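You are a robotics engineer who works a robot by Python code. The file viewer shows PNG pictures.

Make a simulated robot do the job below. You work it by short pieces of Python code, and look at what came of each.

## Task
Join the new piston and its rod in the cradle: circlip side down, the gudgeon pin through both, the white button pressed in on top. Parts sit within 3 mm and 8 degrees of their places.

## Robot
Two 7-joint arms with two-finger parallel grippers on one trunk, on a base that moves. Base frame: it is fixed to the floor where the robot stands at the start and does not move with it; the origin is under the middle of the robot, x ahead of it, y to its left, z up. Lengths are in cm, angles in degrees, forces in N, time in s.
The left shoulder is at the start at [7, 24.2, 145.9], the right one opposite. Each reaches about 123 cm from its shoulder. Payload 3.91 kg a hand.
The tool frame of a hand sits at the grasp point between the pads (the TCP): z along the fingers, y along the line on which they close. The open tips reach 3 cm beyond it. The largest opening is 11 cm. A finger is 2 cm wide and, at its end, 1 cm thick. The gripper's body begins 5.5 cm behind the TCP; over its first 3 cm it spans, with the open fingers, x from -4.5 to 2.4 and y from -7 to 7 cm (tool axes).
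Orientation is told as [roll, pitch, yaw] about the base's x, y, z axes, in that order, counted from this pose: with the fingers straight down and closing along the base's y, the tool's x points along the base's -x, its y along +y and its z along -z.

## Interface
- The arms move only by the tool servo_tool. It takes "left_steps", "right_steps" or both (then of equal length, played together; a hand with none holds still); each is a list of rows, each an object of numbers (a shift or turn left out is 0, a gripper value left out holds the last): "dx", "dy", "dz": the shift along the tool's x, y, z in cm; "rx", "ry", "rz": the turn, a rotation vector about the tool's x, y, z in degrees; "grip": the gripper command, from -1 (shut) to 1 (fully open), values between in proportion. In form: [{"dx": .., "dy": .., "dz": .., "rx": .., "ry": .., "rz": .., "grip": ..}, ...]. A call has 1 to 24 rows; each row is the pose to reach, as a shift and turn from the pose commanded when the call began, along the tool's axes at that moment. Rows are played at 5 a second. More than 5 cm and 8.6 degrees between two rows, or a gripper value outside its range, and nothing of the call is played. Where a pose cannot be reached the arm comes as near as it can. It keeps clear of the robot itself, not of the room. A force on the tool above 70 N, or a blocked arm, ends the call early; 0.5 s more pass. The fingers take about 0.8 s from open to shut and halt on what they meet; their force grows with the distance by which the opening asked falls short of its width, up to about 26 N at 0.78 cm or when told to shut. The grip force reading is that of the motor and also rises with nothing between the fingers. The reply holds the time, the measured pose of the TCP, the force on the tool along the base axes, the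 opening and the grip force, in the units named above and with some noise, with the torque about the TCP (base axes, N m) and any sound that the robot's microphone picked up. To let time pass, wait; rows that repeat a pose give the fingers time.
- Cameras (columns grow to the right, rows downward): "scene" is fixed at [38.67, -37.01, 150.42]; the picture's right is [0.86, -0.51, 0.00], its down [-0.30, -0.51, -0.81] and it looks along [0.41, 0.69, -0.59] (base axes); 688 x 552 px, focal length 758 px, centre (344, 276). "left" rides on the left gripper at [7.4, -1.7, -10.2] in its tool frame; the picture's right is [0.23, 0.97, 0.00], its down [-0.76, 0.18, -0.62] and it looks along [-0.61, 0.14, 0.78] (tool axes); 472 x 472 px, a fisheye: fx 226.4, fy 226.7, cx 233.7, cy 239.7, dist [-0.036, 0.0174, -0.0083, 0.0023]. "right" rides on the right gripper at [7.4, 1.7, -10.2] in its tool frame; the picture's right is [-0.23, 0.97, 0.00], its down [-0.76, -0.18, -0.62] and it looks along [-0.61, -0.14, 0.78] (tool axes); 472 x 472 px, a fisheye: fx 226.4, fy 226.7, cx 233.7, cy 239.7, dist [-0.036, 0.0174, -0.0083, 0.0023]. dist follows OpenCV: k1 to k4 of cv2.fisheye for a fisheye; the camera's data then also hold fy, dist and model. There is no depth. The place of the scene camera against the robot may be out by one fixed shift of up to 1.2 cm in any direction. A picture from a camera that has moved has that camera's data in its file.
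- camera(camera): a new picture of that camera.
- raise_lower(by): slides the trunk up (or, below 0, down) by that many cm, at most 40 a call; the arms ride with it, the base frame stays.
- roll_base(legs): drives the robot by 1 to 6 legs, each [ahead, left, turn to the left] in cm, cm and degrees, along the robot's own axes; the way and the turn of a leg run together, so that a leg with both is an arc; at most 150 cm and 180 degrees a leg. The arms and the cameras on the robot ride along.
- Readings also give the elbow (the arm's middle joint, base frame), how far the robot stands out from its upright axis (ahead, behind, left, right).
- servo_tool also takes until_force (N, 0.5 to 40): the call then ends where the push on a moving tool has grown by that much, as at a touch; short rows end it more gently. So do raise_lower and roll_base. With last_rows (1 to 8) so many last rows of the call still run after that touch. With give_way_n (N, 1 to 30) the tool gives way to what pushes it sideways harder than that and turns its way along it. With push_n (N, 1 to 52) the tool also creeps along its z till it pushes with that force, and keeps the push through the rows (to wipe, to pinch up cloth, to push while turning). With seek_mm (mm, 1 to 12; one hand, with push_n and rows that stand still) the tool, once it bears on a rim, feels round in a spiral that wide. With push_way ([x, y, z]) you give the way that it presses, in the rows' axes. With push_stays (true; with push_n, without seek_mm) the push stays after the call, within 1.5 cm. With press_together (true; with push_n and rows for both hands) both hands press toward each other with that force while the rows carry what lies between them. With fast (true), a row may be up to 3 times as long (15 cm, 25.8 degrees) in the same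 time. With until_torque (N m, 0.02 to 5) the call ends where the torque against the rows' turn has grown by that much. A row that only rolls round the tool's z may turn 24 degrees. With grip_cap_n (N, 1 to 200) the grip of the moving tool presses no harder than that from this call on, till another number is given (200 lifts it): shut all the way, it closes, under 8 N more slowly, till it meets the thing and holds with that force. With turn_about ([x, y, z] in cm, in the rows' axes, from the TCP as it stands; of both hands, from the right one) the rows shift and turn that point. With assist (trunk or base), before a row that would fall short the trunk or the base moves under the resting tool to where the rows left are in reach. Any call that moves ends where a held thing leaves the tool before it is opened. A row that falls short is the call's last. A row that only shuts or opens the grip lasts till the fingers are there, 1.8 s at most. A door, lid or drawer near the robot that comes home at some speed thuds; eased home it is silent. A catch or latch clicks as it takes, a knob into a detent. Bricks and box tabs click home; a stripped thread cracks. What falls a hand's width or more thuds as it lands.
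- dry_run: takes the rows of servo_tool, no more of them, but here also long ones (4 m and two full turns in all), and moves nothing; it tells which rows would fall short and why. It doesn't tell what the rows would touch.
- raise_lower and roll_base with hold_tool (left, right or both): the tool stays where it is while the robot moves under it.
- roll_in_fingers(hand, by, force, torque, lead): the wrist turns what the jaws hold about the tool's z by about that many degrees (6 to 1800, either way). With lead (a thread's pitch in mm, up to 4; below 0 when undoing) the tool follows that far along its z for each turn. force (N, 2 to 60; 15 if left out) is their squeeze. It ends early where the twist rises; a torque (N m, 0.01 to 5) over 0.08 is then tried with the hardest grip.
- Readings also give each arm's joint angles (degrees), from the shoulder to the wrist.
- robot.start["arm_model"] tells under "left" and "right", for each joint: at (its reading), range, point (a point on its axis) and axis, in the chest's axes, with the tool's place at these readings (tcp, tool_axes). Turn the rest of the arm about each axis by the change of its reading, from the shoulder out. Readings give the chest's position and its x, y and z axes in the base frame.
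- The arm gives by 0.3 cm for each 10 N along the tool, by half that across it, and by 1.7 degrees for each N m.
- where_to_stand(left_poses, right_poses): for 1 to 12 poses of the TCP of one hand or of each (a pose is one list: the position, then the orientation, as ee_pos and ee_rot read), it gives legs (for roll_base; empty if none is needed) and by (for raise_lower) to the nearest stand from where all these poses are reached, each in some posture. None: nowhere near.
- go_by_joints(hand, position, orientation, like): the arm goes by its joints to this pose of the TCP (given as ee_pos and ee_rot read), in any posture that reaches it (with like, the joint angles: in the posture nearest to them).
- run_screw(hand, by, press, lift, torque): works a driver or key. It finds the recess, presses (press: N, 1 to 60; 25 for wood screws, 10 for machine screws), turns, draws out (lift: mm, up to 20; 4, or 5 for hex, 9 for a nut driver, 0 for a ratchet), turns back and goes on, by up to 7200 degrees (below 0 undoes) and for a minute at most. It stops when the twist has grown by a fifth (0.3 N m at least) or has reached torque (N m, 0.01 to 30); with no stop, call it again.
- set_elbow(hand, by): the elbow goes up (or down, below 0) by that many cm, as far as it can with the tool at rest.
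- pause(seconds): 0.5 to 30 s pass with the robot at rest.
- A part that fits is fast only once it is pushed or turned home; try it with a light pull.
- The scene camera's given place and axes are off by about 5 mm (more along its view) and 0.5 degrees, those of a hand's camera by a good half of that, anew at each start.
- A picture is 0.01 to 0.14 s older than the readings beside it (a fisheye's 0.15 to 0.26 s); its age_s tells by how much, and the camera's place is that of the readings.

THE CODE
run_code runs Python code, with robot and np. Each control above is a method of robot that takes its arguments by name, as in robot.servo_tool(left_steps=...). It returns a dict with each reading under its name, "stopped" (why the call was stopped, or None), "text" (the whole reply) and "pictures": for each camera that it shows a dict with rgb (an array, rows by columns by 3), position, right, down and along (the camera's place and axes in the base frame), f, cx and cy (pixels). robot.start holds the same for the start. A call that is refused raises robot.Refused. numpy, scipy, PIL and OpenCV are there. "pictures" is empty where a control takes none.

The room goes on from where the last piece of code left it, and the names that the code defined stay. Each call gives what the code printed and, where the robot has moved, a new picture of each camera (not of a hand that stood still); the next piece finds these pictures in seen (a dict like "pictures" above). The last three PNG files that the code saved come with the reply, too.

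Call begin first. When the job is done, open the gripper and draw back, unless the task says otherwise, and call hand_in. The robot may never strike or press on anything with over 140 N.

Request:
begin()

```text
The code runs in /workdir/runs/start0.
clock: 0.0
left_ee_pos: [51.38, 38.4, 99.87]
left_ee_rot: [-0.1, 0.0, 0.0]
left_ft_force: [0.0, 0.1, 0.0]
left_moment: [-0.02, 0.03, 0.0]
left_gripper_width: 10.98
left_grip_force: 0.1
left_joint angles: [-4.9, 35.3, -2.1, 127.4, 38.7, -113.8, 24.2]
left_elbow: [6.81, 55.6, 101.18]
right_ee_pos: [75.62, -14.58, 106.8]
right_ee_rot: [-0.1, 0.2, 0.0]
right_ft_force: [-0.9, 0.6, -1.1]
right_moment: [-0.02, 0.01, 0.02]
right_gripper_width: 10.99
right_grip_force: 0.0
right_joint angles: [85.0, 39.7, -104.7, 102.4, 81.8, -73.3, 64.4]
right_elbow: [50.78, -56.14, 141.2]
trunk travel left (down, up): [-90.4, 3.6]
robot x, y, heading: [0.02, -0.11, -0.0]
stands out: [81.6, 27.0, 64.9, 64.9]
chest position: [1.07, 0.11, 145.8]
chest axes: [[1.0, 0.0, -0.0076], [0.0, 1.0, -0.0007], [0.0076, 0.0007, 1.0]]
at 0 s; pictures: scene, right, left
```

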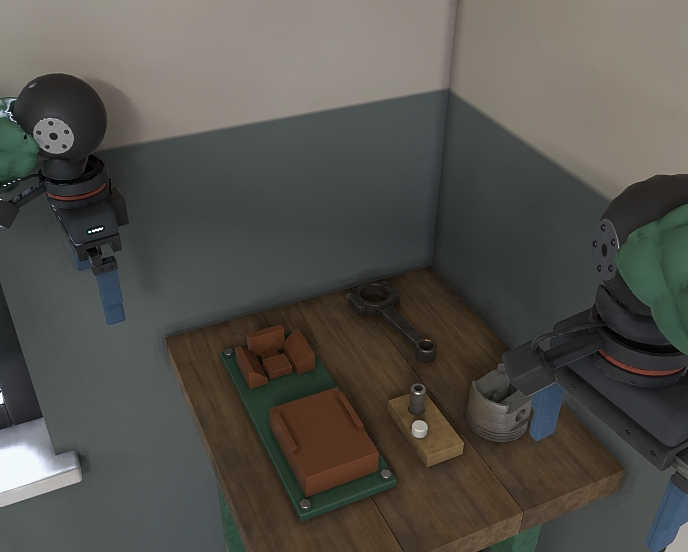

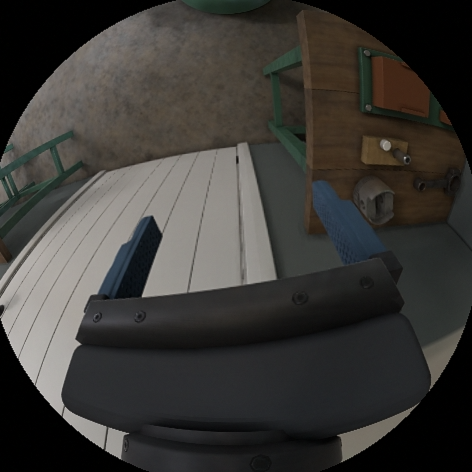

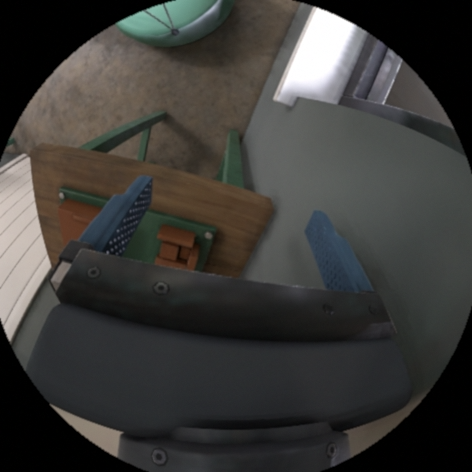

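```python
from PIL import Image
import cv2, json
s=robot.start
print(s.keys())
for k,v in s['pictures'].items():
    print(k,{a:(b if a!='rgb' else b.shape) for a,b in v.items()})
print(s['arm_model'])
def crop(pic,box,sc,name):
    im=Image.fromarray(pic['rgb'].astype(np.uint8)).crop(box)
    im=im.resize((int(im.width*sc),int(im.height*sc)),Image.LANCZOS); im.save(name)
crop(s['pictures']['scene'],(200,260,640,552),2.6,'a.png')
crop(s['pictures']['scene'],(210,310,410,530),5,'b.png')
crop(s['pictures']['scene'],(340,270,560,480),5,'c.png')
```

```text
dict_keys(['stopped', 'text', 'clock', 'left_ee_pos', 'left_ee_rot', 'left_ft_force', 'left_moment', 'left_gripper_width', 'left_grip_force', 'left_joint angles', 'left_elbow', 'right_ee_pos', 'right_ee_rot', 'right_ft_force', 'right_moment', 'right_gripper_width', 'right_grip_force', 'right_joint angles', 'right_elbow', 'trunk travel left (down, up)', 'robot x, y, heading', 'stands out', 'chest position', 'chest axes', 'pictures', 'arm_model'])
scene {'position': array([ 38.67, -37.01, 150.42]), 'right': array([ 0.8589, -0.5121,  0.    ]), 'down': array([-0.3037, -0.5094, -0.8051]), 'along': array([ 0.4123,  0.6915, -0.5931]), 'f': 758.3, 'cx': 344.0, 'cy': 276.0, 'age_s': 0.097, 'rgb': (552, 688, 3)}
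right {'position': array([ 68.29, -12.83, 117.06]), 'right': array([ 2.278e-01,  9.737e-01, -1.000e-04]), 'down': array([ 0.7609, -0.1779,  0.624 ]), 'along': array([ 0.6076, -0.1423, -0.7815]), 'f': 226.4, 'cx': 233.7, 'cy': 239.7, 'fy': 226.7, 'dist': array([-0.036 ,  0.0174, -0.0083,  0.0023]), 'model': 'fisheye', 'age_s': 0.174, 'rgb': (472, 472, 3)}
left {'position': array([ 44.08,  36.62, 110.22]), 'right': array([-2.283e-01,  9.735e-01, -9.000e-04]), 'down': array([0.761 , 0.179 , 0.6236]), 'along': array([ 0.6073,  0.1417, -0.7817]), 'f': 226.4, 'cx': 233.7, 'cy': 239.7, 'fy': 226.7, 'dist': array([-0.036 ,  0.0174, -0.0083,  0.0023]), 'model': 'fisheye', 'age_s': 0.205, 'rgb': (472, 472, 3)}
{'left': {'at': [-4.87, 35.34, -2.11, 127.4, 38.72, -113.84, 24.21], 'range': [[-66.0, 170.0], [-23.0, 147.0], [-147.0, 147.0], [2.0, 144.0], [-164.0, 164.0], [-115.0, 115.0], [-172.0, 172.0]], 'point': [[5.9, 15.48, 0.13], [5.9, 24.14, 0.14], [4.87, 33.54, -13.05], [6.17, 55.34, -44.19], [21.47, 50.99, -40.17], [49.59, 38.24, -26.07], [49.67, 38.24, -31.57]], 'axis': [[0.0, -1.0, -0.0007], [0.997, 0.0001, -0.0774], [0.0631, -0.5789, 0.8129], [-0.0814, -0.8148, -0.574], [-0.8285, 0.3754, -0.4155], [-0.4101, -0.912, -0.0064], [-0.0138, -0.0008, 0.9999]], 'slides': [False, False, False, False, False, False, False], 'tcp': [49.85, 38.25, -45.07], 'tool_axes': [[-0.9999, 0.0, -0.0138], [0.0, 1.0, 0.0008], [0.0138, 0.0008, -0.9999]]}, 'right': {'at': [85.05, 39.73, -104.73, 102.39, 81.82, -73.26, 64.43], 'range': [[-66.0, 170.0], [-23.0, 147.0], [-147.0, 147.0], [2.0, 144.0], [-164.0, 164.0], [-115.0, 115.0], [-172.0, 172.0]], 'point': [[5.9, -15.69, 0.11], [5.9, -24.36, 0.1], [18.34, -34.72, -0.89], [49.58, -56.15, -4.32], [59.5, -44.08, -9.28], [73.69, -14.75, -18.83], [73.76,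 -14.75, -24.33]], 'axis': [[0.0, -1.0, -0.0007], [-0.0788, 0.0007, -0.9969], [0.7667, -0.6391, -0.0611], [0.2382, 0.1948, 0.9515], [0.4178, 0.8638, -0.2815], [0.9017, -0.4321, 0.0122], [0.014, 0.0009, -0.9999]], 'slides': [False, False, False, False, False, False, False], 'tcp': [73.95, -14.74, -37.83], 'tool_axes': [[-0.9999, 0.0005, -0.014], [0.0005, 1.0, 0.0009], [0.014, 0.0009, -0.9999]]}}
at 0 s; pictures: a.png, b.png, c.png
```

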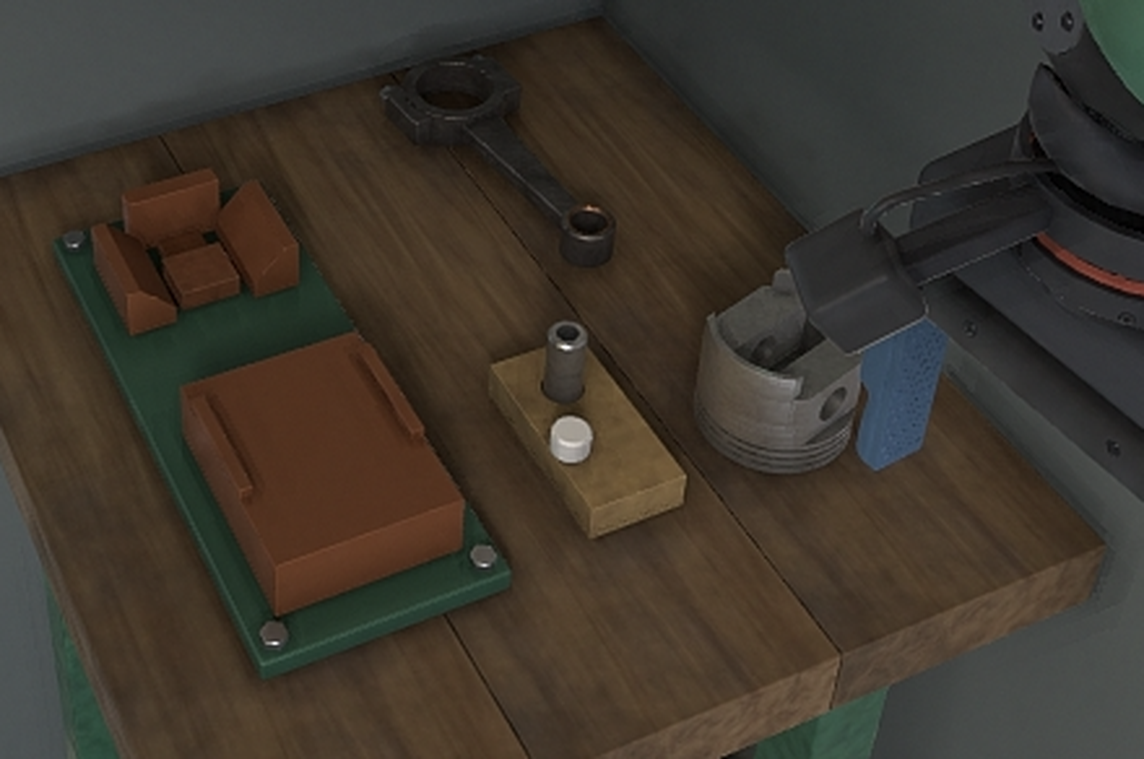

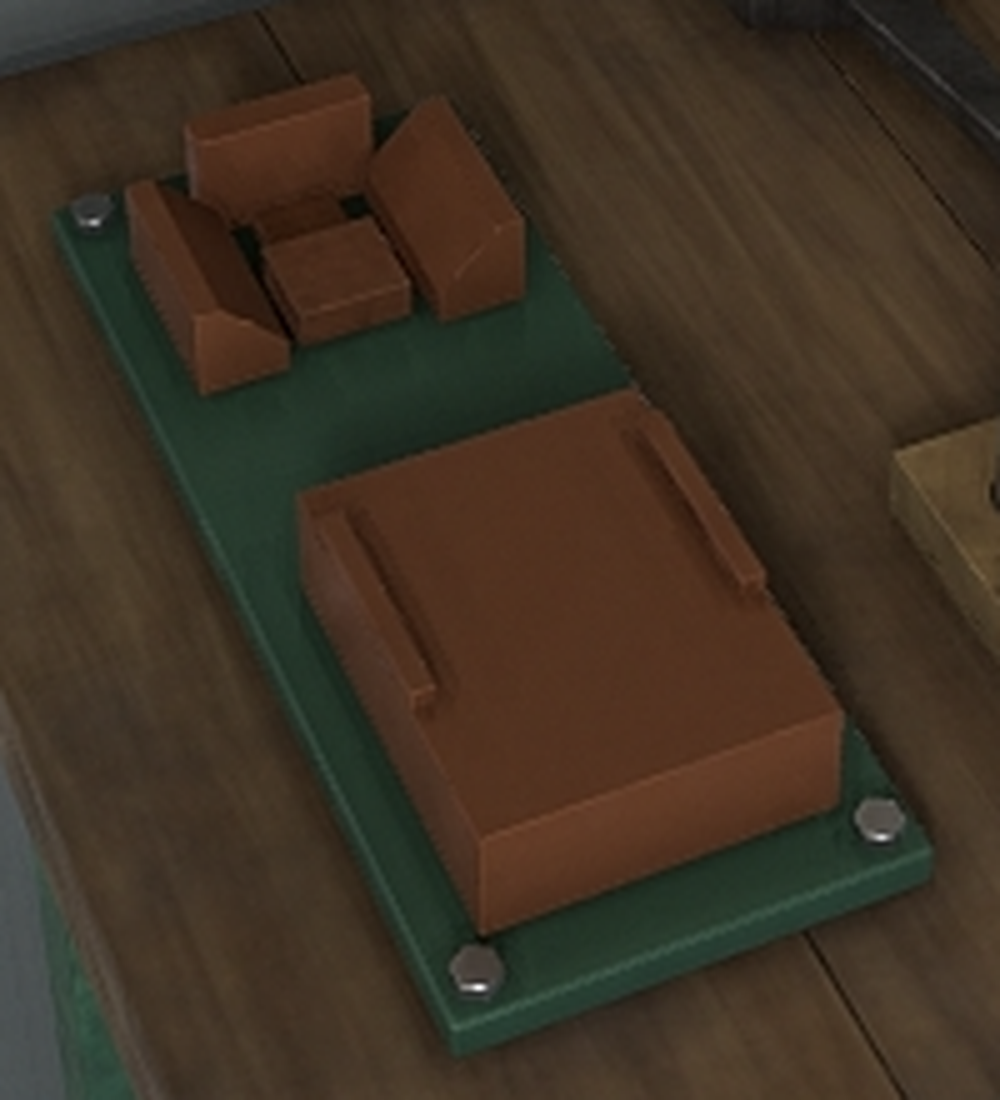

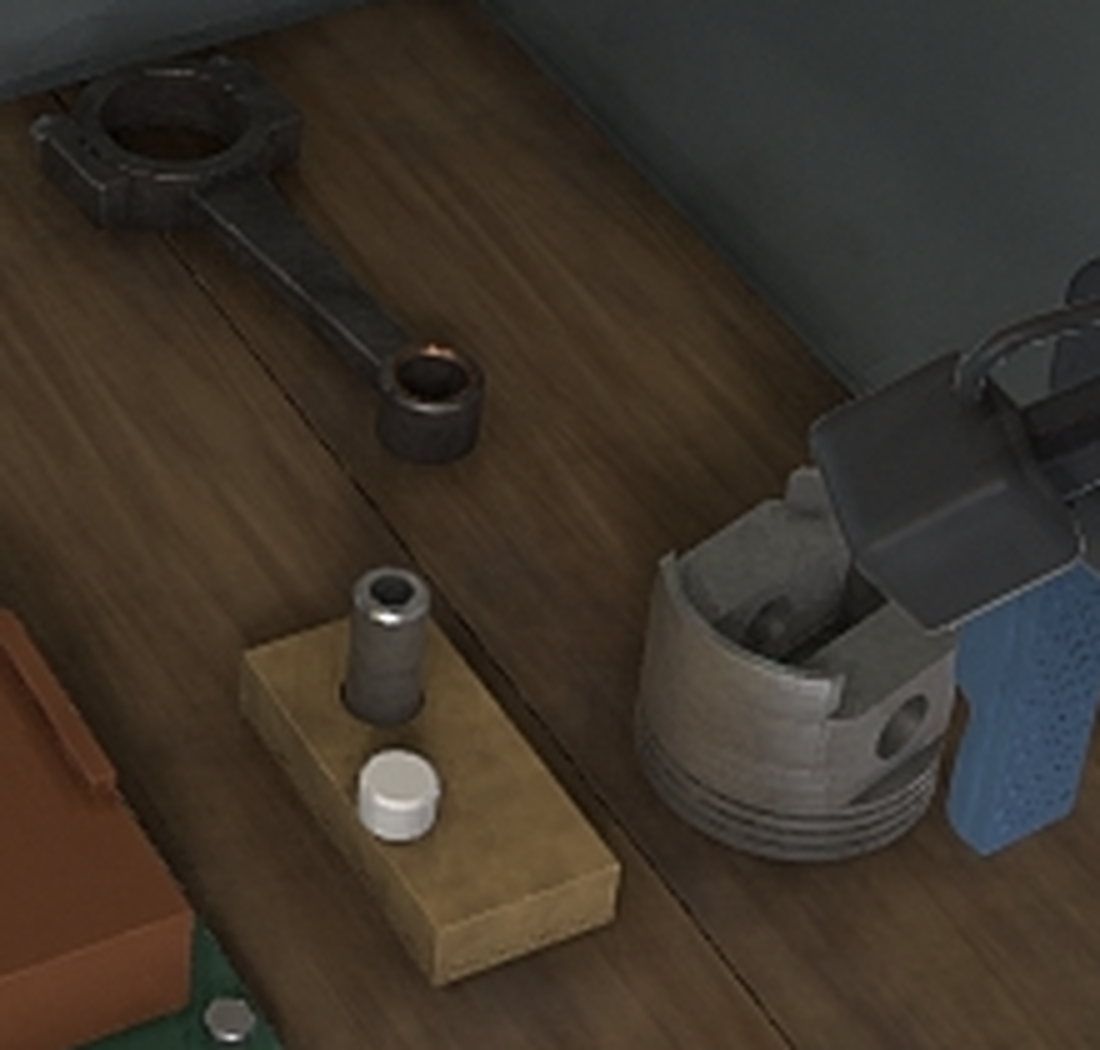

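```python
from scipy.spatial.transform import Rotation as Rot
def ray(pic,u,v):
    if pic.get('model')=='fisheye':
        K=np.array([[pic['f'],0,pic['cx']],[0,pic['fy'],pic['cy']],[0,0,1.]])
        xd=(u-pic['cx'])/pic['f']; yd=(v-pic['cy'])/pic['fy']
        td=np.hypot(xd,yd); t=td; k=pic['dist']
        for i in range(20):
            f=t*(1+k[0]*t**2+k[1]*t**4+k[2]*t**6+k[3]*t**8)-td
            df=1+3*k[0]*t**2+5*k[1]*t**4+7*k[2]*t**6+9*k[3]*t**8
            t-=f/df
        sc=np.sin(t)/max(td,1e-9)
        d=np.array([xd*sc,yd*sc,np.cos(t)])
    else:
        d=np.array([(u-pic['cx'])/pic['f'],(v-pic['cy'])/pic['f'],1.])
    w=d[0]*np.array(pic['right'])+d[1]*np.array(pic['down'])+d[2]*np.array(pic['along'])
    return np.array(pic['position'],float),w/np.linalg.norm(w)
def proj(pic,P):
    P=np.atleast_2d(np.array(P,float))-np.array(pic['position'])
    x=P@np.array(pic['right']);y=P@np.array(pic['down']);z=P@np.array(pic['along'])
    if pic.get('model')=='fisheye':
        r=np.hypot(x,y);t=np.arctan2(r,z);k=pic['dist']
        td=t*(1+k[0]*t**2+k[1]*t**4+k[2]*t**6+k[3]*t**8)
        r=np.maximum(r,1e-9)
        return np.stack([pic['cx']+pic['f']*td*x/r,pic['cy']+pic['fy']*td*y/r],-1)
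    return np.stack([pic['cx']+pic['f']*x/z,pic['cy']+pic['f']*y/z],-1)
def onz(pic,u,v,z):
    o,d=ray(pic,u,v); return o+d*(z-o[2])/d[2]
def tri(obs):
    A=np.zeros((3,3));b=np.zeros(3);rs=[]
    for pic,u,v in obs:
        o,d=ray(pic,u,v);M=np.eye(3)-np.outer(d,d);A+=M;b+=M@o;rs.append((o,M))
    P=np.linalg.solve(A,b)
    return P,[round(float(np.linalg.norm(M@(P-o))),2) for o,M in rs]
np.set_printoptions(precision=2,suppress=True)
S0=s['pictures']['scene'];R0=s['pictures']['right'];L0=s['pictures']['left']
crop(R0,(290,20,472,250),5,'a.png')
crop(L0,(20,130,290,300),4,'b.png')
print('button',tri([(S0,419.7,426),(R0,385,145)]))
print('pin',tri([(S0,418.3,388.7),(R0,407,160)]))
print('bolt',tri([(S0,386,473.8),(R0,368,107)]))
print('bolt',tri([(S0,305.5,503.5),(R0,367,53),(L0,62,195)]))
print('bolt',tri([(S0,228.5,352),(L0,208,236)]))
```

```text
button (array([83.2 , 17.98, 74.01]), [0.16, 0.16])
pin (array([85.23, 21.48, 77.76]), [0.7, 0.7])
bolt (array([74.29, 12.75, 75.3 ]), [0.13, 0.13])
bolt (array([62.93, 10.24, 81.2 ]), [1.18, 0.6, 0.66])
bolt (array([65.28, 37.3 , 81.61]), [1.01, 1.01])
at 0 s; pictures: a.png, b.png
```

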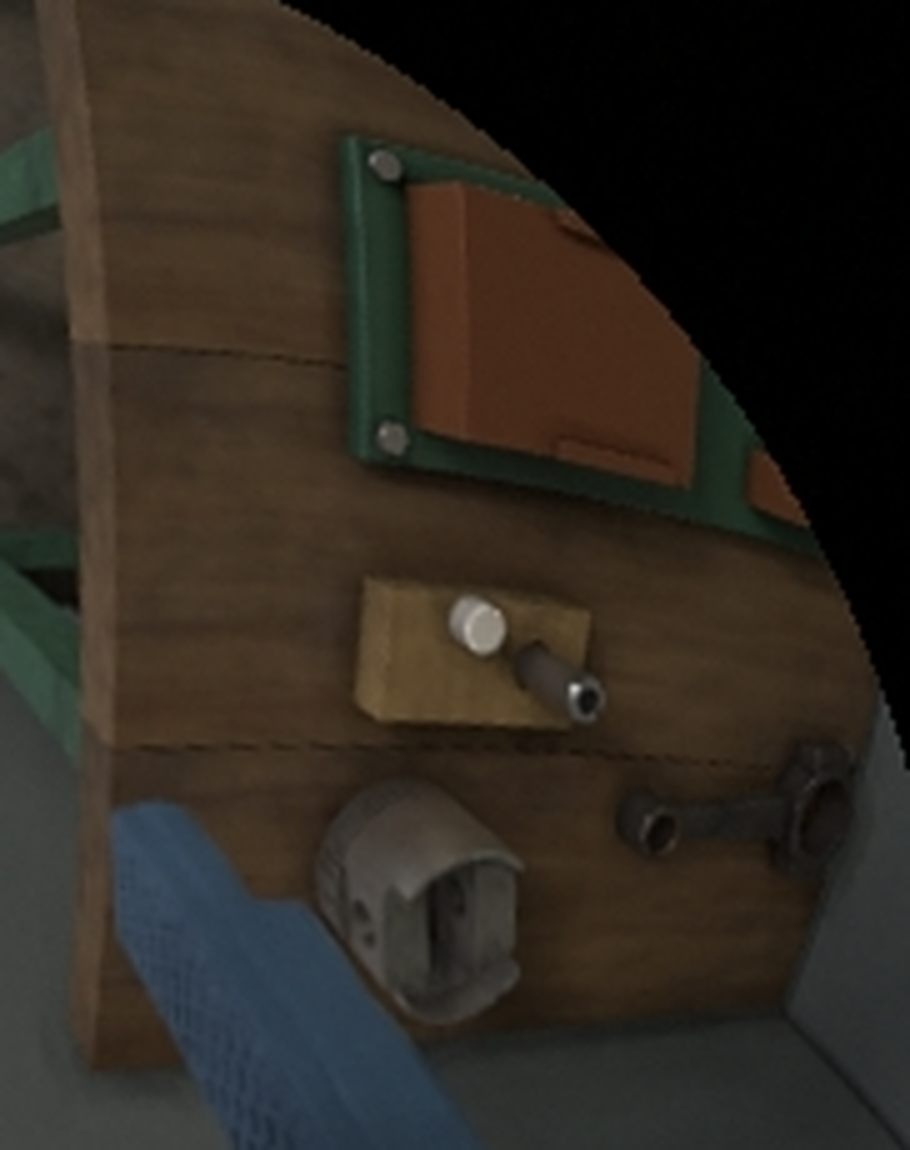

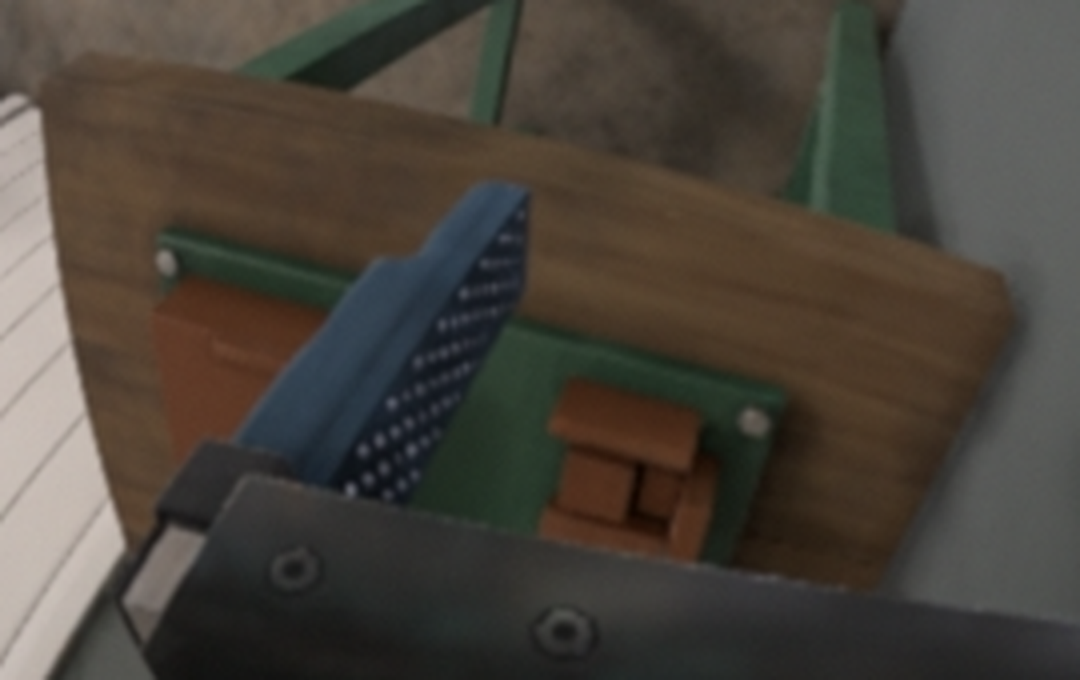

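```python
RD=np.diag([-1.,1,-1])
def rpy2R(r): return Rot.from_euler('xyz',r,degrees=True).as_matrix()@RD
def R2rpy(R): return Rot.from_matrix(R@RD.T).as_euler('xyz',degrees=True)
last=dict(s)
def upd(r):
    global last
    last.update({k:v for k,v in r.items() if k!='pictures'}); return r
def pose(h): return np.array(last[h+'_ee_pos'],float),rpy2R(last[h+'_ee_rot'])
def show(h):
    print(h,'pos',np.array(last[h+'_ee_pos']),'rot',np.array(last[h+'_ee_rot']),'F',last[h+'_ft_force'],'M',last[h+'_moment'],'w',last[h+'_gripper_width'],'gf',last[h+'_grip_force'],'q',last[h+'_joint angles'],'elb',last[h+'_elbow'],'stopped',last['stopped'])
def mkrows(p0,R0_,p1,R1,step=3.,astep=6.,grip=None,n=None):
    d=R0_.T@(np.array(p1)-p0); rv=Rot.from_matrix(R0_.T@R1).as_rotvec(degrees=True)
    if n is None: n=int(max(1,np.ceil(np.linalg.norm(d)/step),np.ceil(np.linalg.norm(rv)/astep)))
    rows=[]
    for i in range(1,n+1):
        t=i/n; r=dict(dx=d[0]*t,dy=d[1]*t,dz=d[2]*t,rx=rv[0]*t,ry=rv[1]*t,rz=rv[2]*t)
        r={k:float(v) for k,v in r.items()}
        if grip is not None: r['grip']=grip
        rows.append(r)
    return rows
def move(h,p1=None,R1=None,step=3.,astep=6.,grip=None,quiet=False,**kw):
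    p0,R0_=pose(h)
    if p1 is None:p1=p0
    if R1 is None:R1=R0_
    R1=np.array(R1,float)
    if R1.shape==(3,):R1=rpy2R(R1)
    p1=np.array(p1,float)
    while True:
        p0,R0_=pose(h)
        rows=mkrows(p0,R0_,p1,R1,step,astep,grip)
        more=len(rows)>24
        r=upd(robot.servo_tool(**{h+'_steps':rows[:24]},**kw))
        if r['stopped'] or not more:break
    if not quiet: show(h)
    return r
def dry(h,p1,R1,frm=None):
    p0,R0_=pose(h)
    R1=np.array(R1,float)
    if R1.shape==(3,):R1=rpy2R(R1)
    rows=mkrows(p0,R0_,p1,R1,n=8)
    r=robot.dry_run(**{h+'_steps':rows}); print(r['text'])
def cam(c):
    r=robot.camera(camera=c); return r['pictures'][c]
for nm,(u,v) in dict(FL=(166,337),BL=(432,266),BR=(624,469),piston=(499,428),rodsmall=(426,355),rodbig=(373,305),bolt1=(228.5,352),bolt2=(305.5,503.5),bolt3=(386,473.8)).items():
    print(nm,onz(S0,u,v,79),onz(S0,u,v,76))
```

```text
FL [58.89 46.66 79.  ] [59.74 50.18 76.  ]
BL [101.94  41.31  79.  ] [104.59  44.6   76.  ]
BR [97.04 -3.65 79.  ] [99.49 -2.25 76.  ]
piston [88.56  8.87 79.  ] [90.65 10.8  76.  ]
rodsmall [88.63 24.5  79.  ] [90.73 27.09 76.  ]
rodbig [88.3  37.68 79.  ] [90.38 40.81 76.  ]
bolt1 [65.28 39.14 79.  ] [66.4  42.34 76.  ]
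bolt2 [62.42 11.31 79.  ] [63.42 13.34 76.  ]
bolt3 [72.52 10.15 79.  ] [73.94 12.13 76.  ]
at 0 s; pictures: none, as the robot has not moved
```

```python
print(tri([(R0,367,53),(L0,62,195.5)]))
views={}
move('right',[82,14,103],[0,0,0])
views['a']=cam('right')
crop(views['a'],(0,0,472,300),3,'a.png')
```

```text
(array([63.55, 10.16, 81.61]), [0.0, 0.0])
right pos [ 82.07  13.96 103.41] rot [-0.1 -0.2  0. ] F [0.3, -0.3, -0.1] M [0.01, 0.04, 0.02] w 10.99 gf 0.1 q [80.8, 9.8, -102.1, 76.9, 83.4, -74.3, 69.0] elb [60.08, -29.59, 136.78] stopped None
at 3 s; pictures: scene, right, a.png
```

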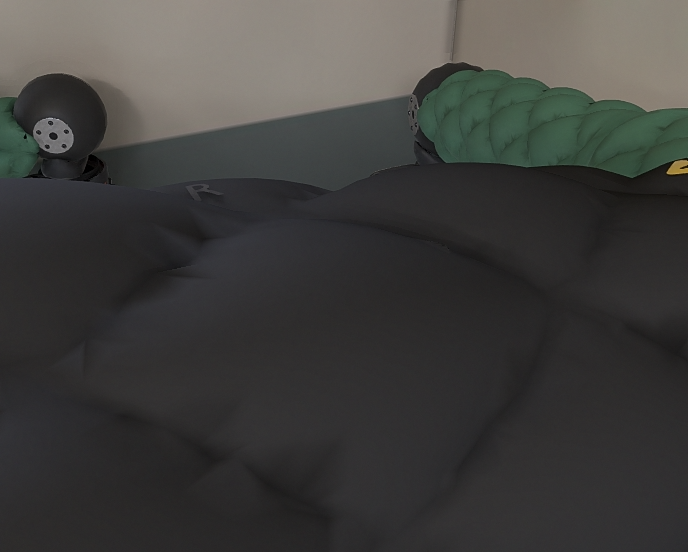

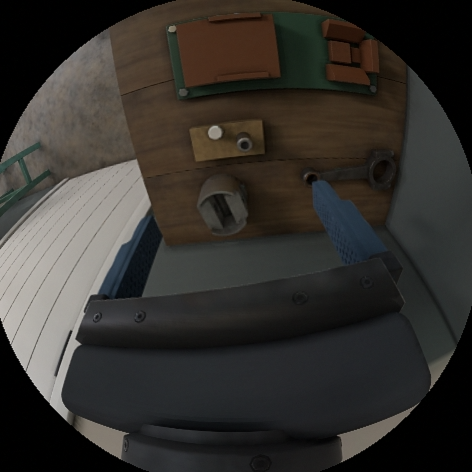

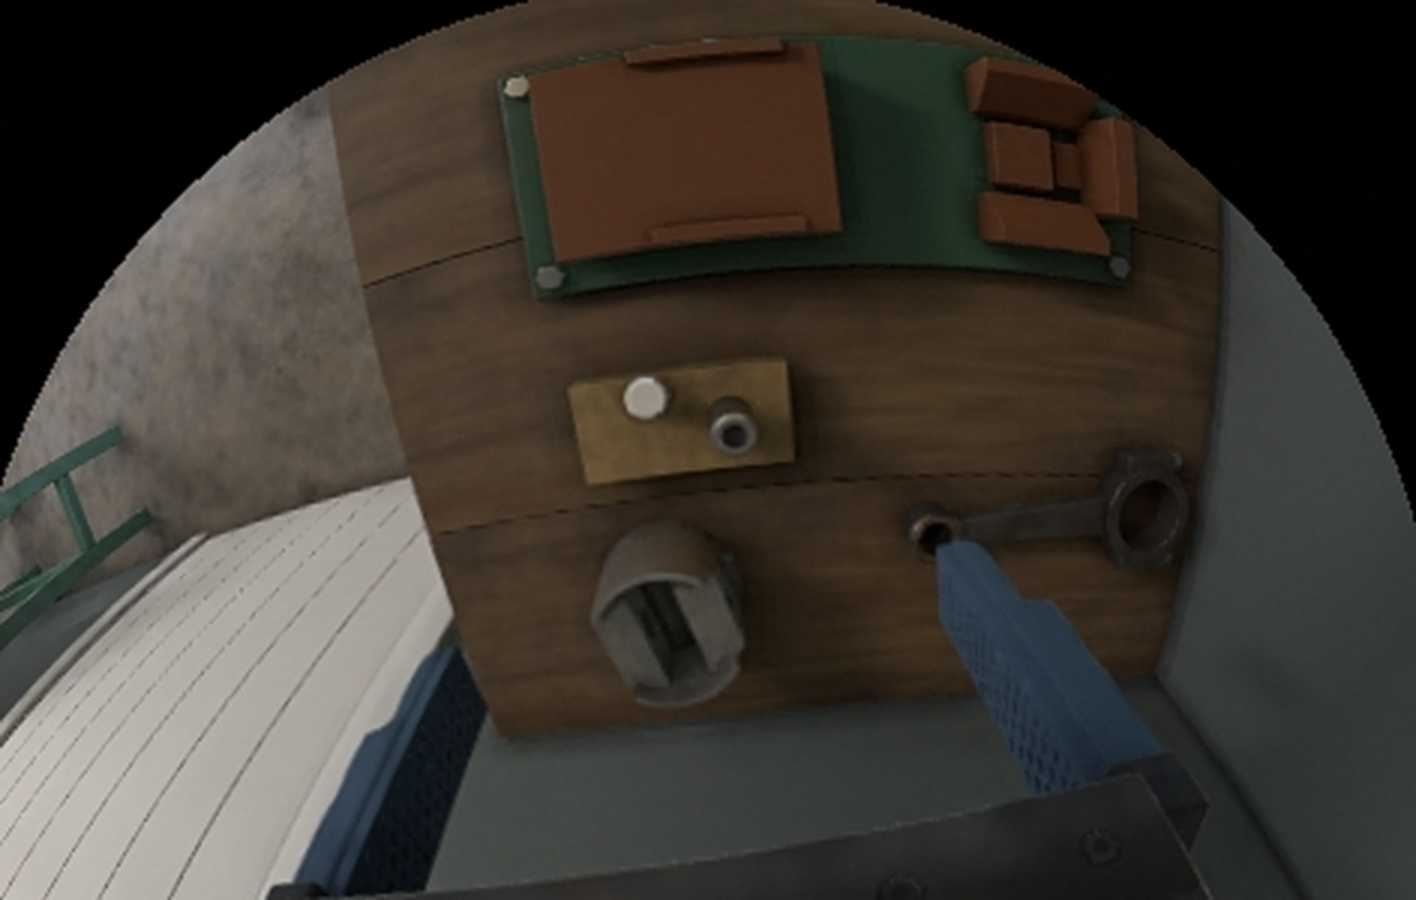

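```python
A=views['a']
def c0(x,y): return (290+(x+.5)/5-.5,20+(y+.5)/5-.5)
def ca(x,y): return ((x+.5)/3-.5,(y+.5)/3-.5)
for nm,a,b in [('bolt2',(384,164),(516,87)),('bolt3',(392,437),(550,277)),('button',(482,629),(645,397)),('pin',(584,699),(733,433)),('rodsmall',(659,832),(937,534)),('blockcorner',(464,184),(529,75)),('blockcorner2',(470,441),(556,260)),('blockcorner3',(692,487),(842,231)),('tablecorner',(787,1012),(1159,678)),('tablecornerR',(118,1058),(499,738)),('groove',(112,345),(364,287)),('groove2',(117,748),(441,532))]:
    P,e=tri([(R0,*c0(*a)),(A,*ca(*b))]);print(nm,P,e,proj(S0,P))
r=upd(robot.set_elbow(hand='right',by=-20));show('right');print(r['text'])
```

```text
bolt2 [63.45  9.99 81.74] [0.02, 0.02] [[318.71 492.52]]
bolt3 [73.4   8.99 81.63] [0.02, 0.02] [[398.74 462.7 ]]
button [80.15 11.83 83.15] [0.0, 0.0] [[432.65 415.34]]
pin [82.14 15.3  85.45] [0.0, 0.0] [[430.4  378.01]]
rodsmall [90.4  24.71 81.68] [0.04, 0.04] [[436.82 335.24]]
blockcorner [64.16 11.14 84.68] [0.05, 0.05] [[318.68 465.18]]
blockcorner2 [72.95 10.11 84.93] [0.03, 0.03] [[391.1  438.34]]
blockcorner3 [74.21 21.6  84.49] [0.06, 0.06] [[348.09 376.02]]
tablecorner [104.45  42.32  80.4 ] [0.04, 0.04] [[441.44 251.36]]
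tablecornerR [97.88 -2.97 81.59] [0.37, 0.37] [[629.53 447.63]]
groove [70.05 -0.55 80.26] [0.03, 0.03] [[422.73 545.81]]
groove2 [84.87 -1.86 79.43] [0.02, 0.02] [[536.35 499.79]]
right pos [ 82.03  13.91 103.33] rot [ 0.  -0.1 -0.1] F [-0.6, -0.1, -0.2] M [0.02, 0.02, -0.01] w 10.99 gf 0.0 q [54.6, 6.1, -61.8, 76.9, 49.1, -100.5, 57.6] elb [52.15, -26.54, 115.93] stopped None
clock: 5.2
left_ee_pos: [51.33, 38.43, 99.84]
left_ee_rot: [-0.2, 0.0, 0.0]
left_ft_force: [1.1, -0.3, 0.3]
left_moment: [0.0, 0.02, 0.0]
left_gripper_width: 10.98
left_grip_force: 0.0
left_joint angles: [-4.7, 35.3, -2.3, 127.6, 38.7, -114.2, 24.5]
left_elbow: [7.18, 55.43, 101.27]
right_ee_pos: [82.03, 13.91, 103.33]
right_ee_rot: [0.0, -0.1, -0.1]
right_ft_force: [-0.6, -0.1, -0.2]
right_moment: [0.02, 0.02, -0.01]
right_gripper_width: 10.99
right_grip_force: 0.0
right_joint angles: [54.6, 6.1, -61.8, 76.9, 49.1, -100.5, 57.6]
right_elbow: [52.15, -26.54, 115.93]
trunk travel left (down, up): [-90.4, 3.6]
robot x, y, heading: [0.02, -0.11, -0.0]
stands out: [88.0, 27.0, 65.1, 35.8]
chest position: [1.1, 0.45, 145.6]
chest axes: [[1.0, -0.0001, -0.0079], [0.0001, 1.0, -0.0033], [0.0079, 0.0033, 1.0]]
at 5 s; pictures: scene
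```

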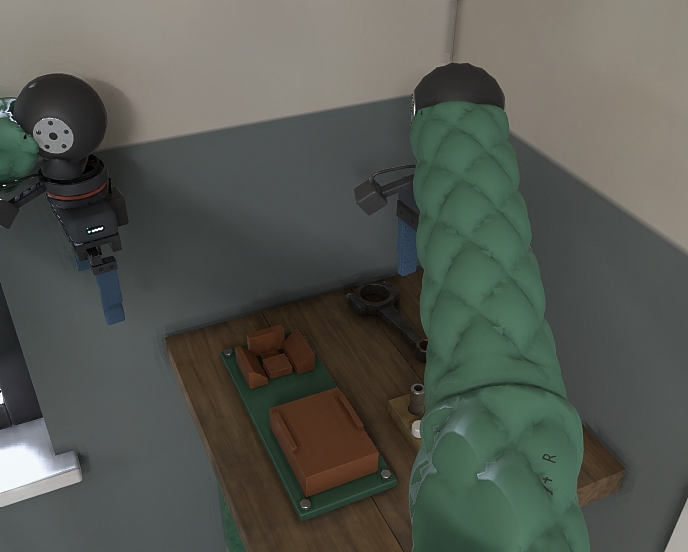

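```python
from scipy.optimize import least_squares
pts=np.array([[63.45,9.99,81.74],[73.4,8.99,81.63],[80.15,11.83,83.15],[82.14,15.3,85.45],[90.4,24.71,81.68],[64.16,11.14,84.68],[72.95,10.11,84.93],[74.21,21.6,84.49]])
px=np.array([[305.5,503.5],[386,473.8],[419.7,425.5],[418.3,388.7],[426.5,345.2],[306.2,477],[378,451.5],[336.5,387.5]])
def adj(pic,x):
    q=dict(pic);Rr=Rot.from_rotvec(x[3:6],degrees=True).as_matrix()
    q['position']=np.array(pic['position'])+x[:3]
    for k in ('right','down','along'): q[k]=Rr@np.array(pic[k])
    return q
f=lambda x: np.r_[(proj(adj(S0,x),pts)-px).ravel(),x[:3]/1.0,x[3:]/0.5]
o=least_squares(f,np.zeros(6));print(o.x,o.fun);xs=o.x
S1=adj(S0,xs)
for nm,(u,v) in dict(FL=(166,337),BL=(432,266),BR=(624,469),piston=(499,428)).items(): print(nm,onz(S1,u,v,80))
C=onz(S1,432,266,80)
o_,d_=ray(S1,450,90);t=(C[:2]-o_[:2])@d_[:2]/(d_[:2]@d_[:2]);D=o_+t*d_;print(D)
print(onz(S1,105,150,D[2]),onz(S1,600,198,D[2]))
print('sill',tri([(S1,80,484),(L0,291,106)]),tri([(S1,77,452),(L0,297,97)]))
crop(L0,(200,0,472,250),4,'b.png')
```

```text
[ 1.18 -0.24  1.05  0.07 -0.24 -0.1 ] [ 0.27  0.63  0.03  0.25  0.67  0.96 -0.03  0.31 -0.65  0.23 -0.48 -0.06
  0.29 -1.67 -0.05 -0.72  1.18 -0.24  1.05  0.14 -0.47 -0.21]
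FL [60.58 46.75 80.  ]
BL [103.91  41.5   80.  ]
BR [98.84 -3.75 80.  ]
piston [90.33  8.83 80.  ]
[104.19  41.27 110.09]
[ 57.55  47.59 110.09] [100.02   9.34 110.09]
sill (array([44.23, 51.07, 53.24]), [0.19, 0.19]) (array([43.44, 49.06, 62.69]), [1.44, 1.44])
at 5 s; pictures: b.png
```

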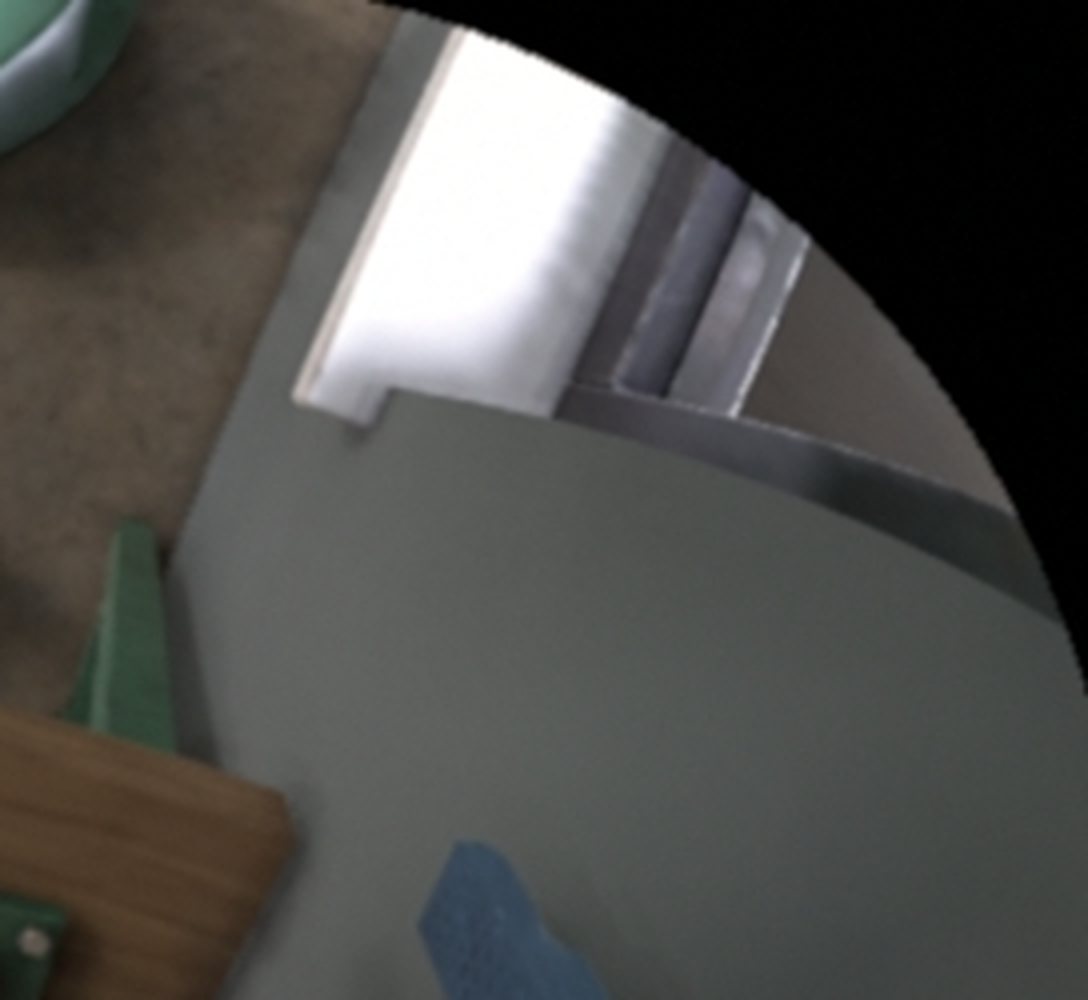

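```python
def gam(rgb,g=0.65):
    return (255*(np.clip(rgb,0,255)/255.)**g).astype(np.uint8)
def rect(pic,center,fov_cm,name=None,n=900,up=None,g=0.7):
    # virtual pinhole looking at 'center' from the camera's place
    o=np.array(pic['position']);a=np.array(center,float)-o;dist=np.linalg.norm(a);a/=dist
    dn=np.array(pic['down']) if up is None else -np.array(up,float)
    r=np.cross(dn,a);r/=np.linalg.norm(r);dn=np.cross(a,r)
    ff=n*dist/fov_cm
    uu,vv=np.meshgrid(np.arange(n)-n/2,np.arange(n)-n/2)
    P=o+a+uu.reshape(-1,1)/ff*r+vv.reshape(-1,1)/ff*dn
    m=proj(pic,P).astype(np.float32).reshape(n,n,2)
    im=cv2.remap(pic['rgb'].astype(np.float32),m[...,0],m[...,1],cv2.INTER_CUBIC)
    im=gam(im,g)
    q=dict(position=o,right=r,down=dn,along=a,f=ff,cx=n/2,cy=n/2,rgb=im)
    if name: Image.fromarray(im).save(name)
    return q
def multi(c='right',n=4):
    ps=[cam(c) for i in range(n)]
    q=dict(ps[-1]);q['rgb']=np.mean([p['rgb'].astype(np.float32) for p in ps],0)
    for k in ('position','right','down','along'): q[k]=np.mean([p[k] for p in ps],0)
    return q
move('right',[89,6,95],[0,0,0])
robot.pause(seconds=0.5)
views['b']=multi()
vb=rect(views['b'],[89,8,84],14,'a.png')
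```

```text
right pos [89.15  6.23 94.76] rot [ 0.  -0.1  0. ] F [0.1, -0.4, 0.0] M [0.01, -0.02, 0.01] w 10.99 gf 0.1 q [53.9, 7.9, -61.4, 64.5, 48.0, -91.3, 46.6] elb [51.89, -28.59, 115.26] stopped None
at 7 s; pictures: scene, right, a.png
```

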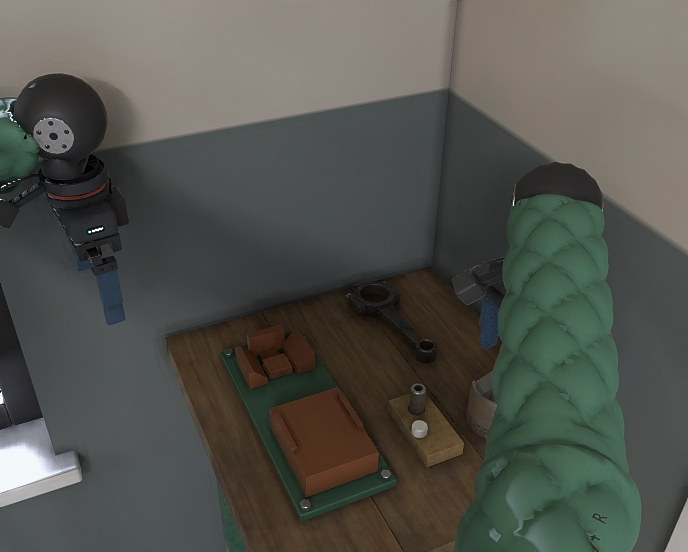

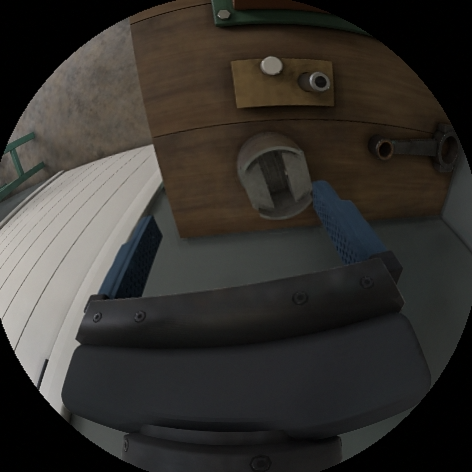

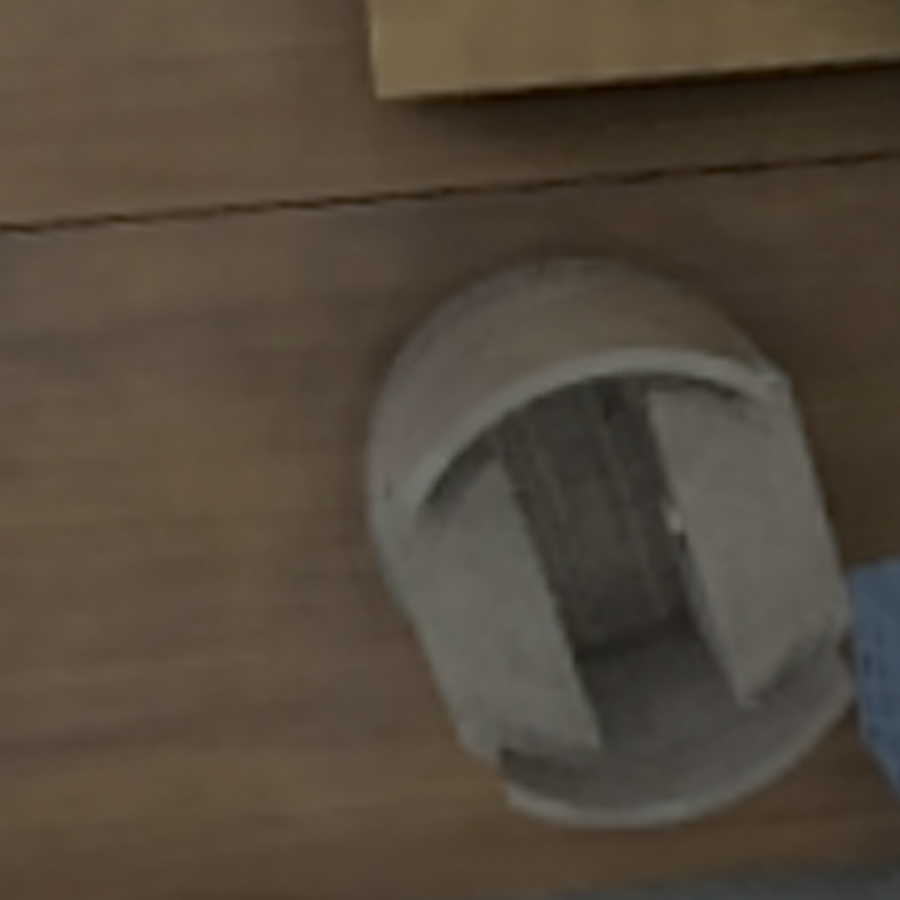

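```python
from PIL import ImageDraw
def ortho(pic,c,size,name=None,n=900,g=0.7,ex=(0,-1,0),ey=(-1,0,0),grid=1.0,gain=1.0):
    # plane through c; picture right = ex, down = ey
    ex=np.array(ex,float);ey=np.array(ey,float);c=np.array(c,float)
    uu,vv=np.meshgrid((np.arange(n)-n/2)*size/n,(np.arange(n)-n/2)*size/n)
    P=c+uu.reshape(-1,1)*ex+vv.reshape(-1,1)*ey
    m=proj(pic,P).astype(np.float32).reshape(n,n,2)
    im=gam(gain*cv2.remap(pic['rgb'].astype(np.float32),m[...,0],m[...,1],cv2.INTER_CUBIC),g)
    I=Image.fromarray(im);d=ImageDraw.Draw(I)
    if grid:
        k=int(size/2/grid)
        for i in range(-k,k+1):
            for j in range(-k,k+1):
                x=n/2+i*grid*n/size;y=n/2+j*grid*n/size
                col=(255,0,0) if (i==0 and j==0) else (0,255,255)
                d.line([x-3,y,x+3,y],fill=col);d.line([x,y-3,x,y+3],fill=col)
    if name:I.save(name)
    return I
va=rect(views['a'],[89,8,84],14,'a.png')
ortho(views['b'],[89.5,8.5,85.5],12,'b.png')
ortho(S1,[89.5,8.5,85.5],12,'c.png')
print(dry('right',[89,-2,90],rpy2R([0,0,90])))
```

```text
every row is in reach
None
at 7 s; pictures: scene, a.png, b.png, c.png
```

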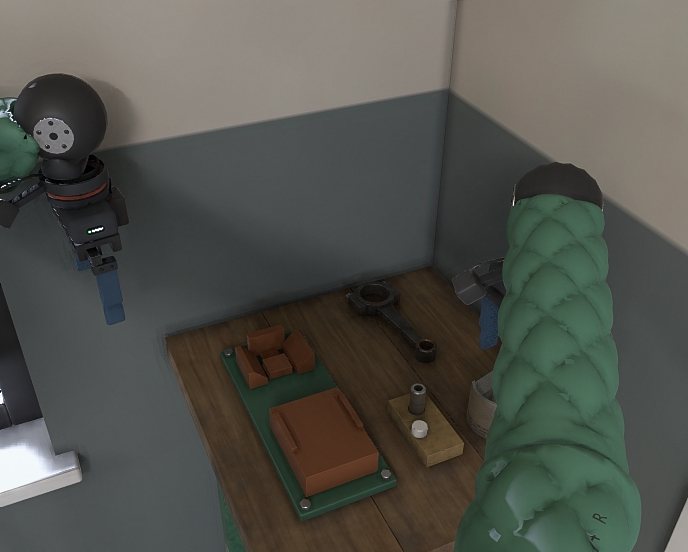

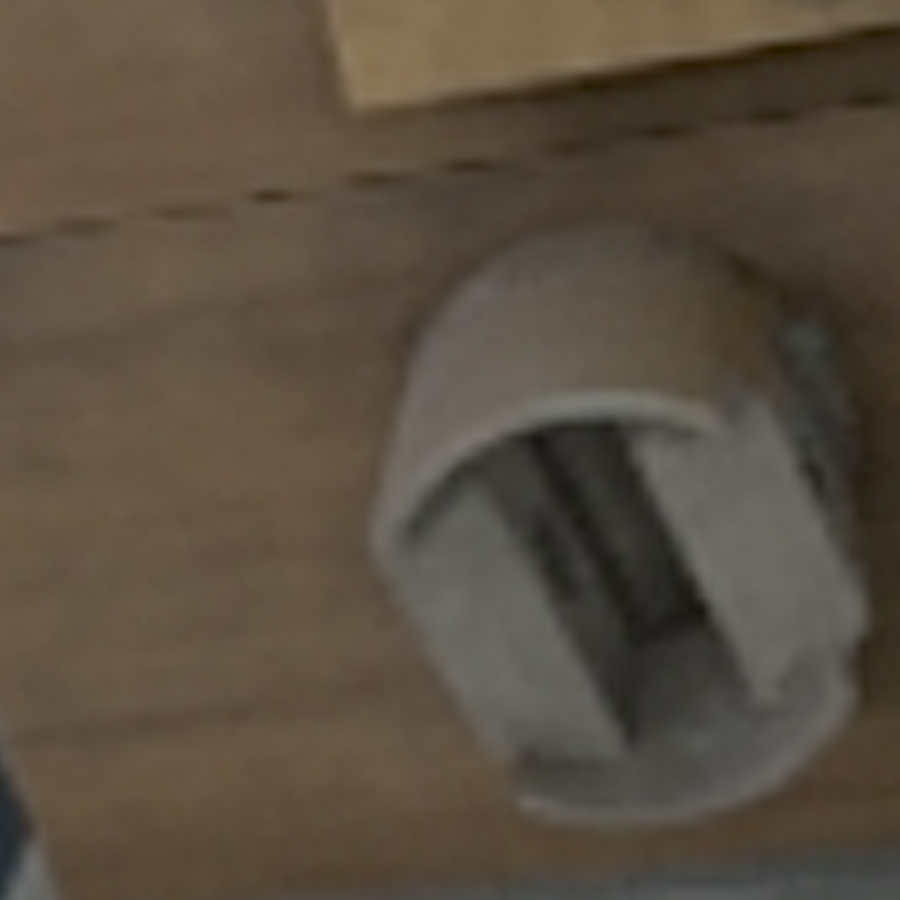

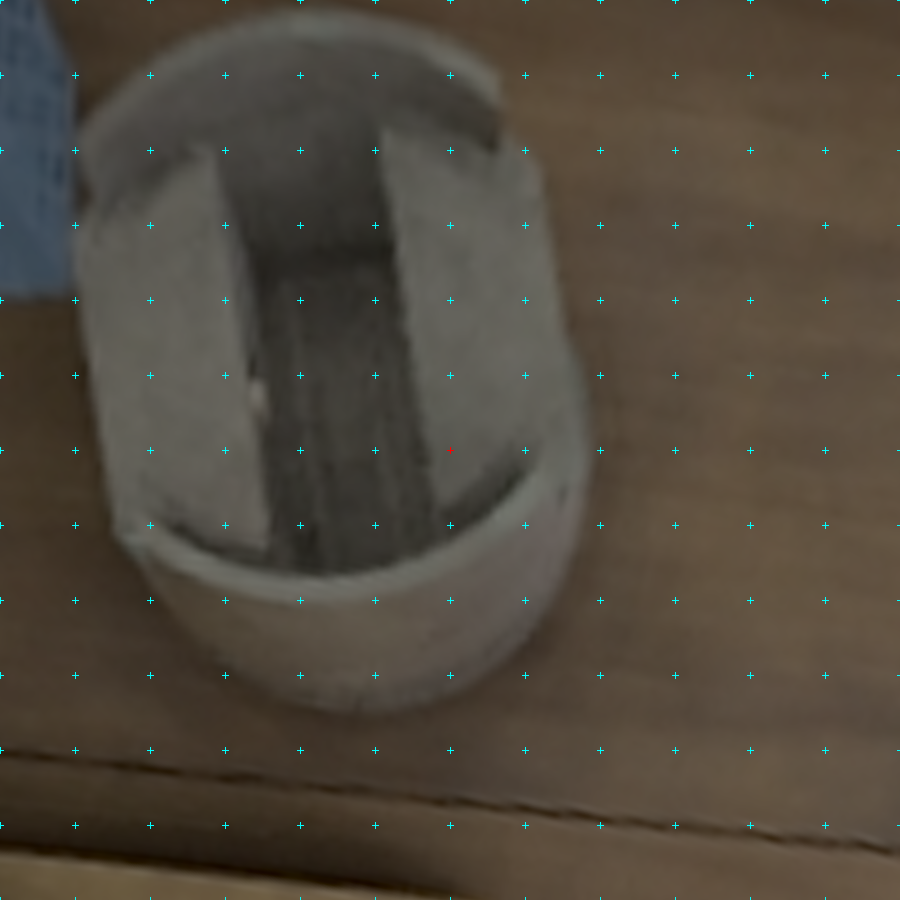

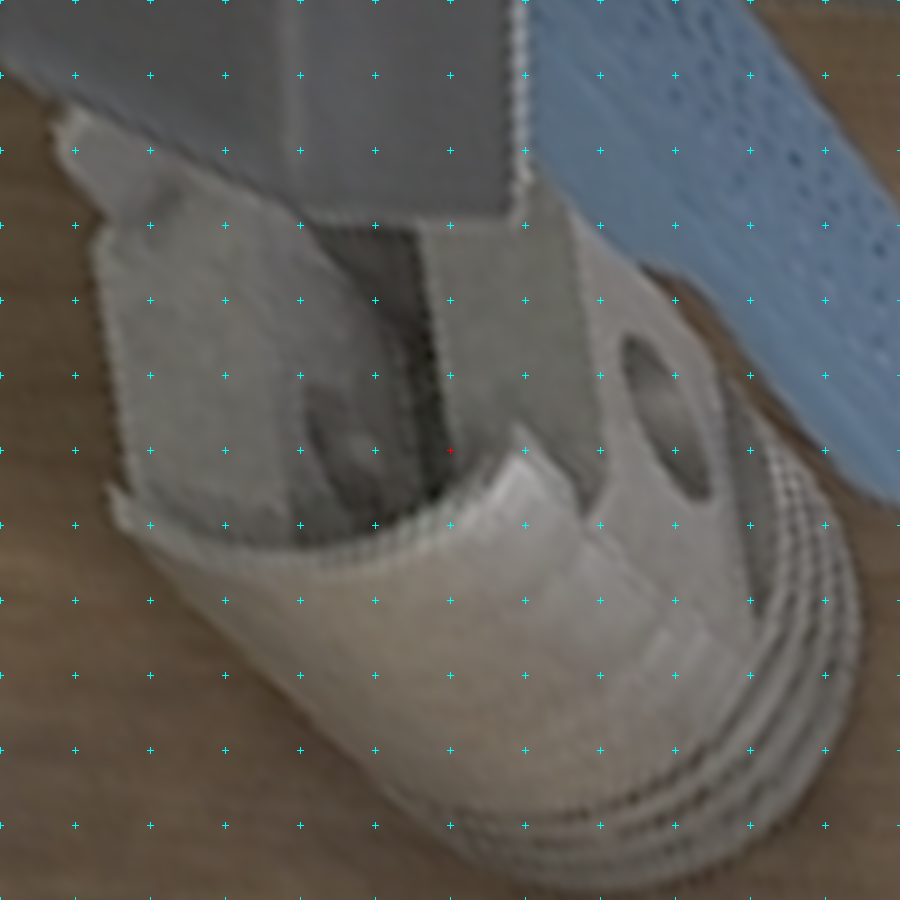

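```python
move('right',[84,12,98],[0,0,0],quiet=True)
move('right',[76,22,96],[0,0,0])
robot.pause(seconds=0.5)
views['c']=multi()
move('right',[72,29,94],[0,0,0])
robot.pause(seconds=0.5)
views['d']=multi()
vc=rect(views['c'],[70.5,34,83],15,'a.png')
vd=rect(views['d'],[70.5,34,83],15,'b.png')
```

```text
right pos [75.88 21.73 95.89] rot [0.1 0.3 0. ] F [-0.3, 0.5, -0.4] M [-0.02, 0.03, 0.0] w 10.99 gf 0.1 q [49.1, 0.5, -64.8, 74.6, 43.9, -97.2, 61.3] elb [49.15, -21.28, 111.72] stopped None
right pos [72.19 29.19 94.03] rot [ 0.1 -0.2  0. ] F [0.0, 0.1, 0.3] M [0.03, 0.02, 0.01] w 10.99 gf 0.1 q [48.2, -5.6, -67.6, 70.7, 41.5, -95.5, 64.9] elb [47.67, -16.05, 111.36] stopped None
at 12 s; pictures: scene, right, a.png, b.png
```

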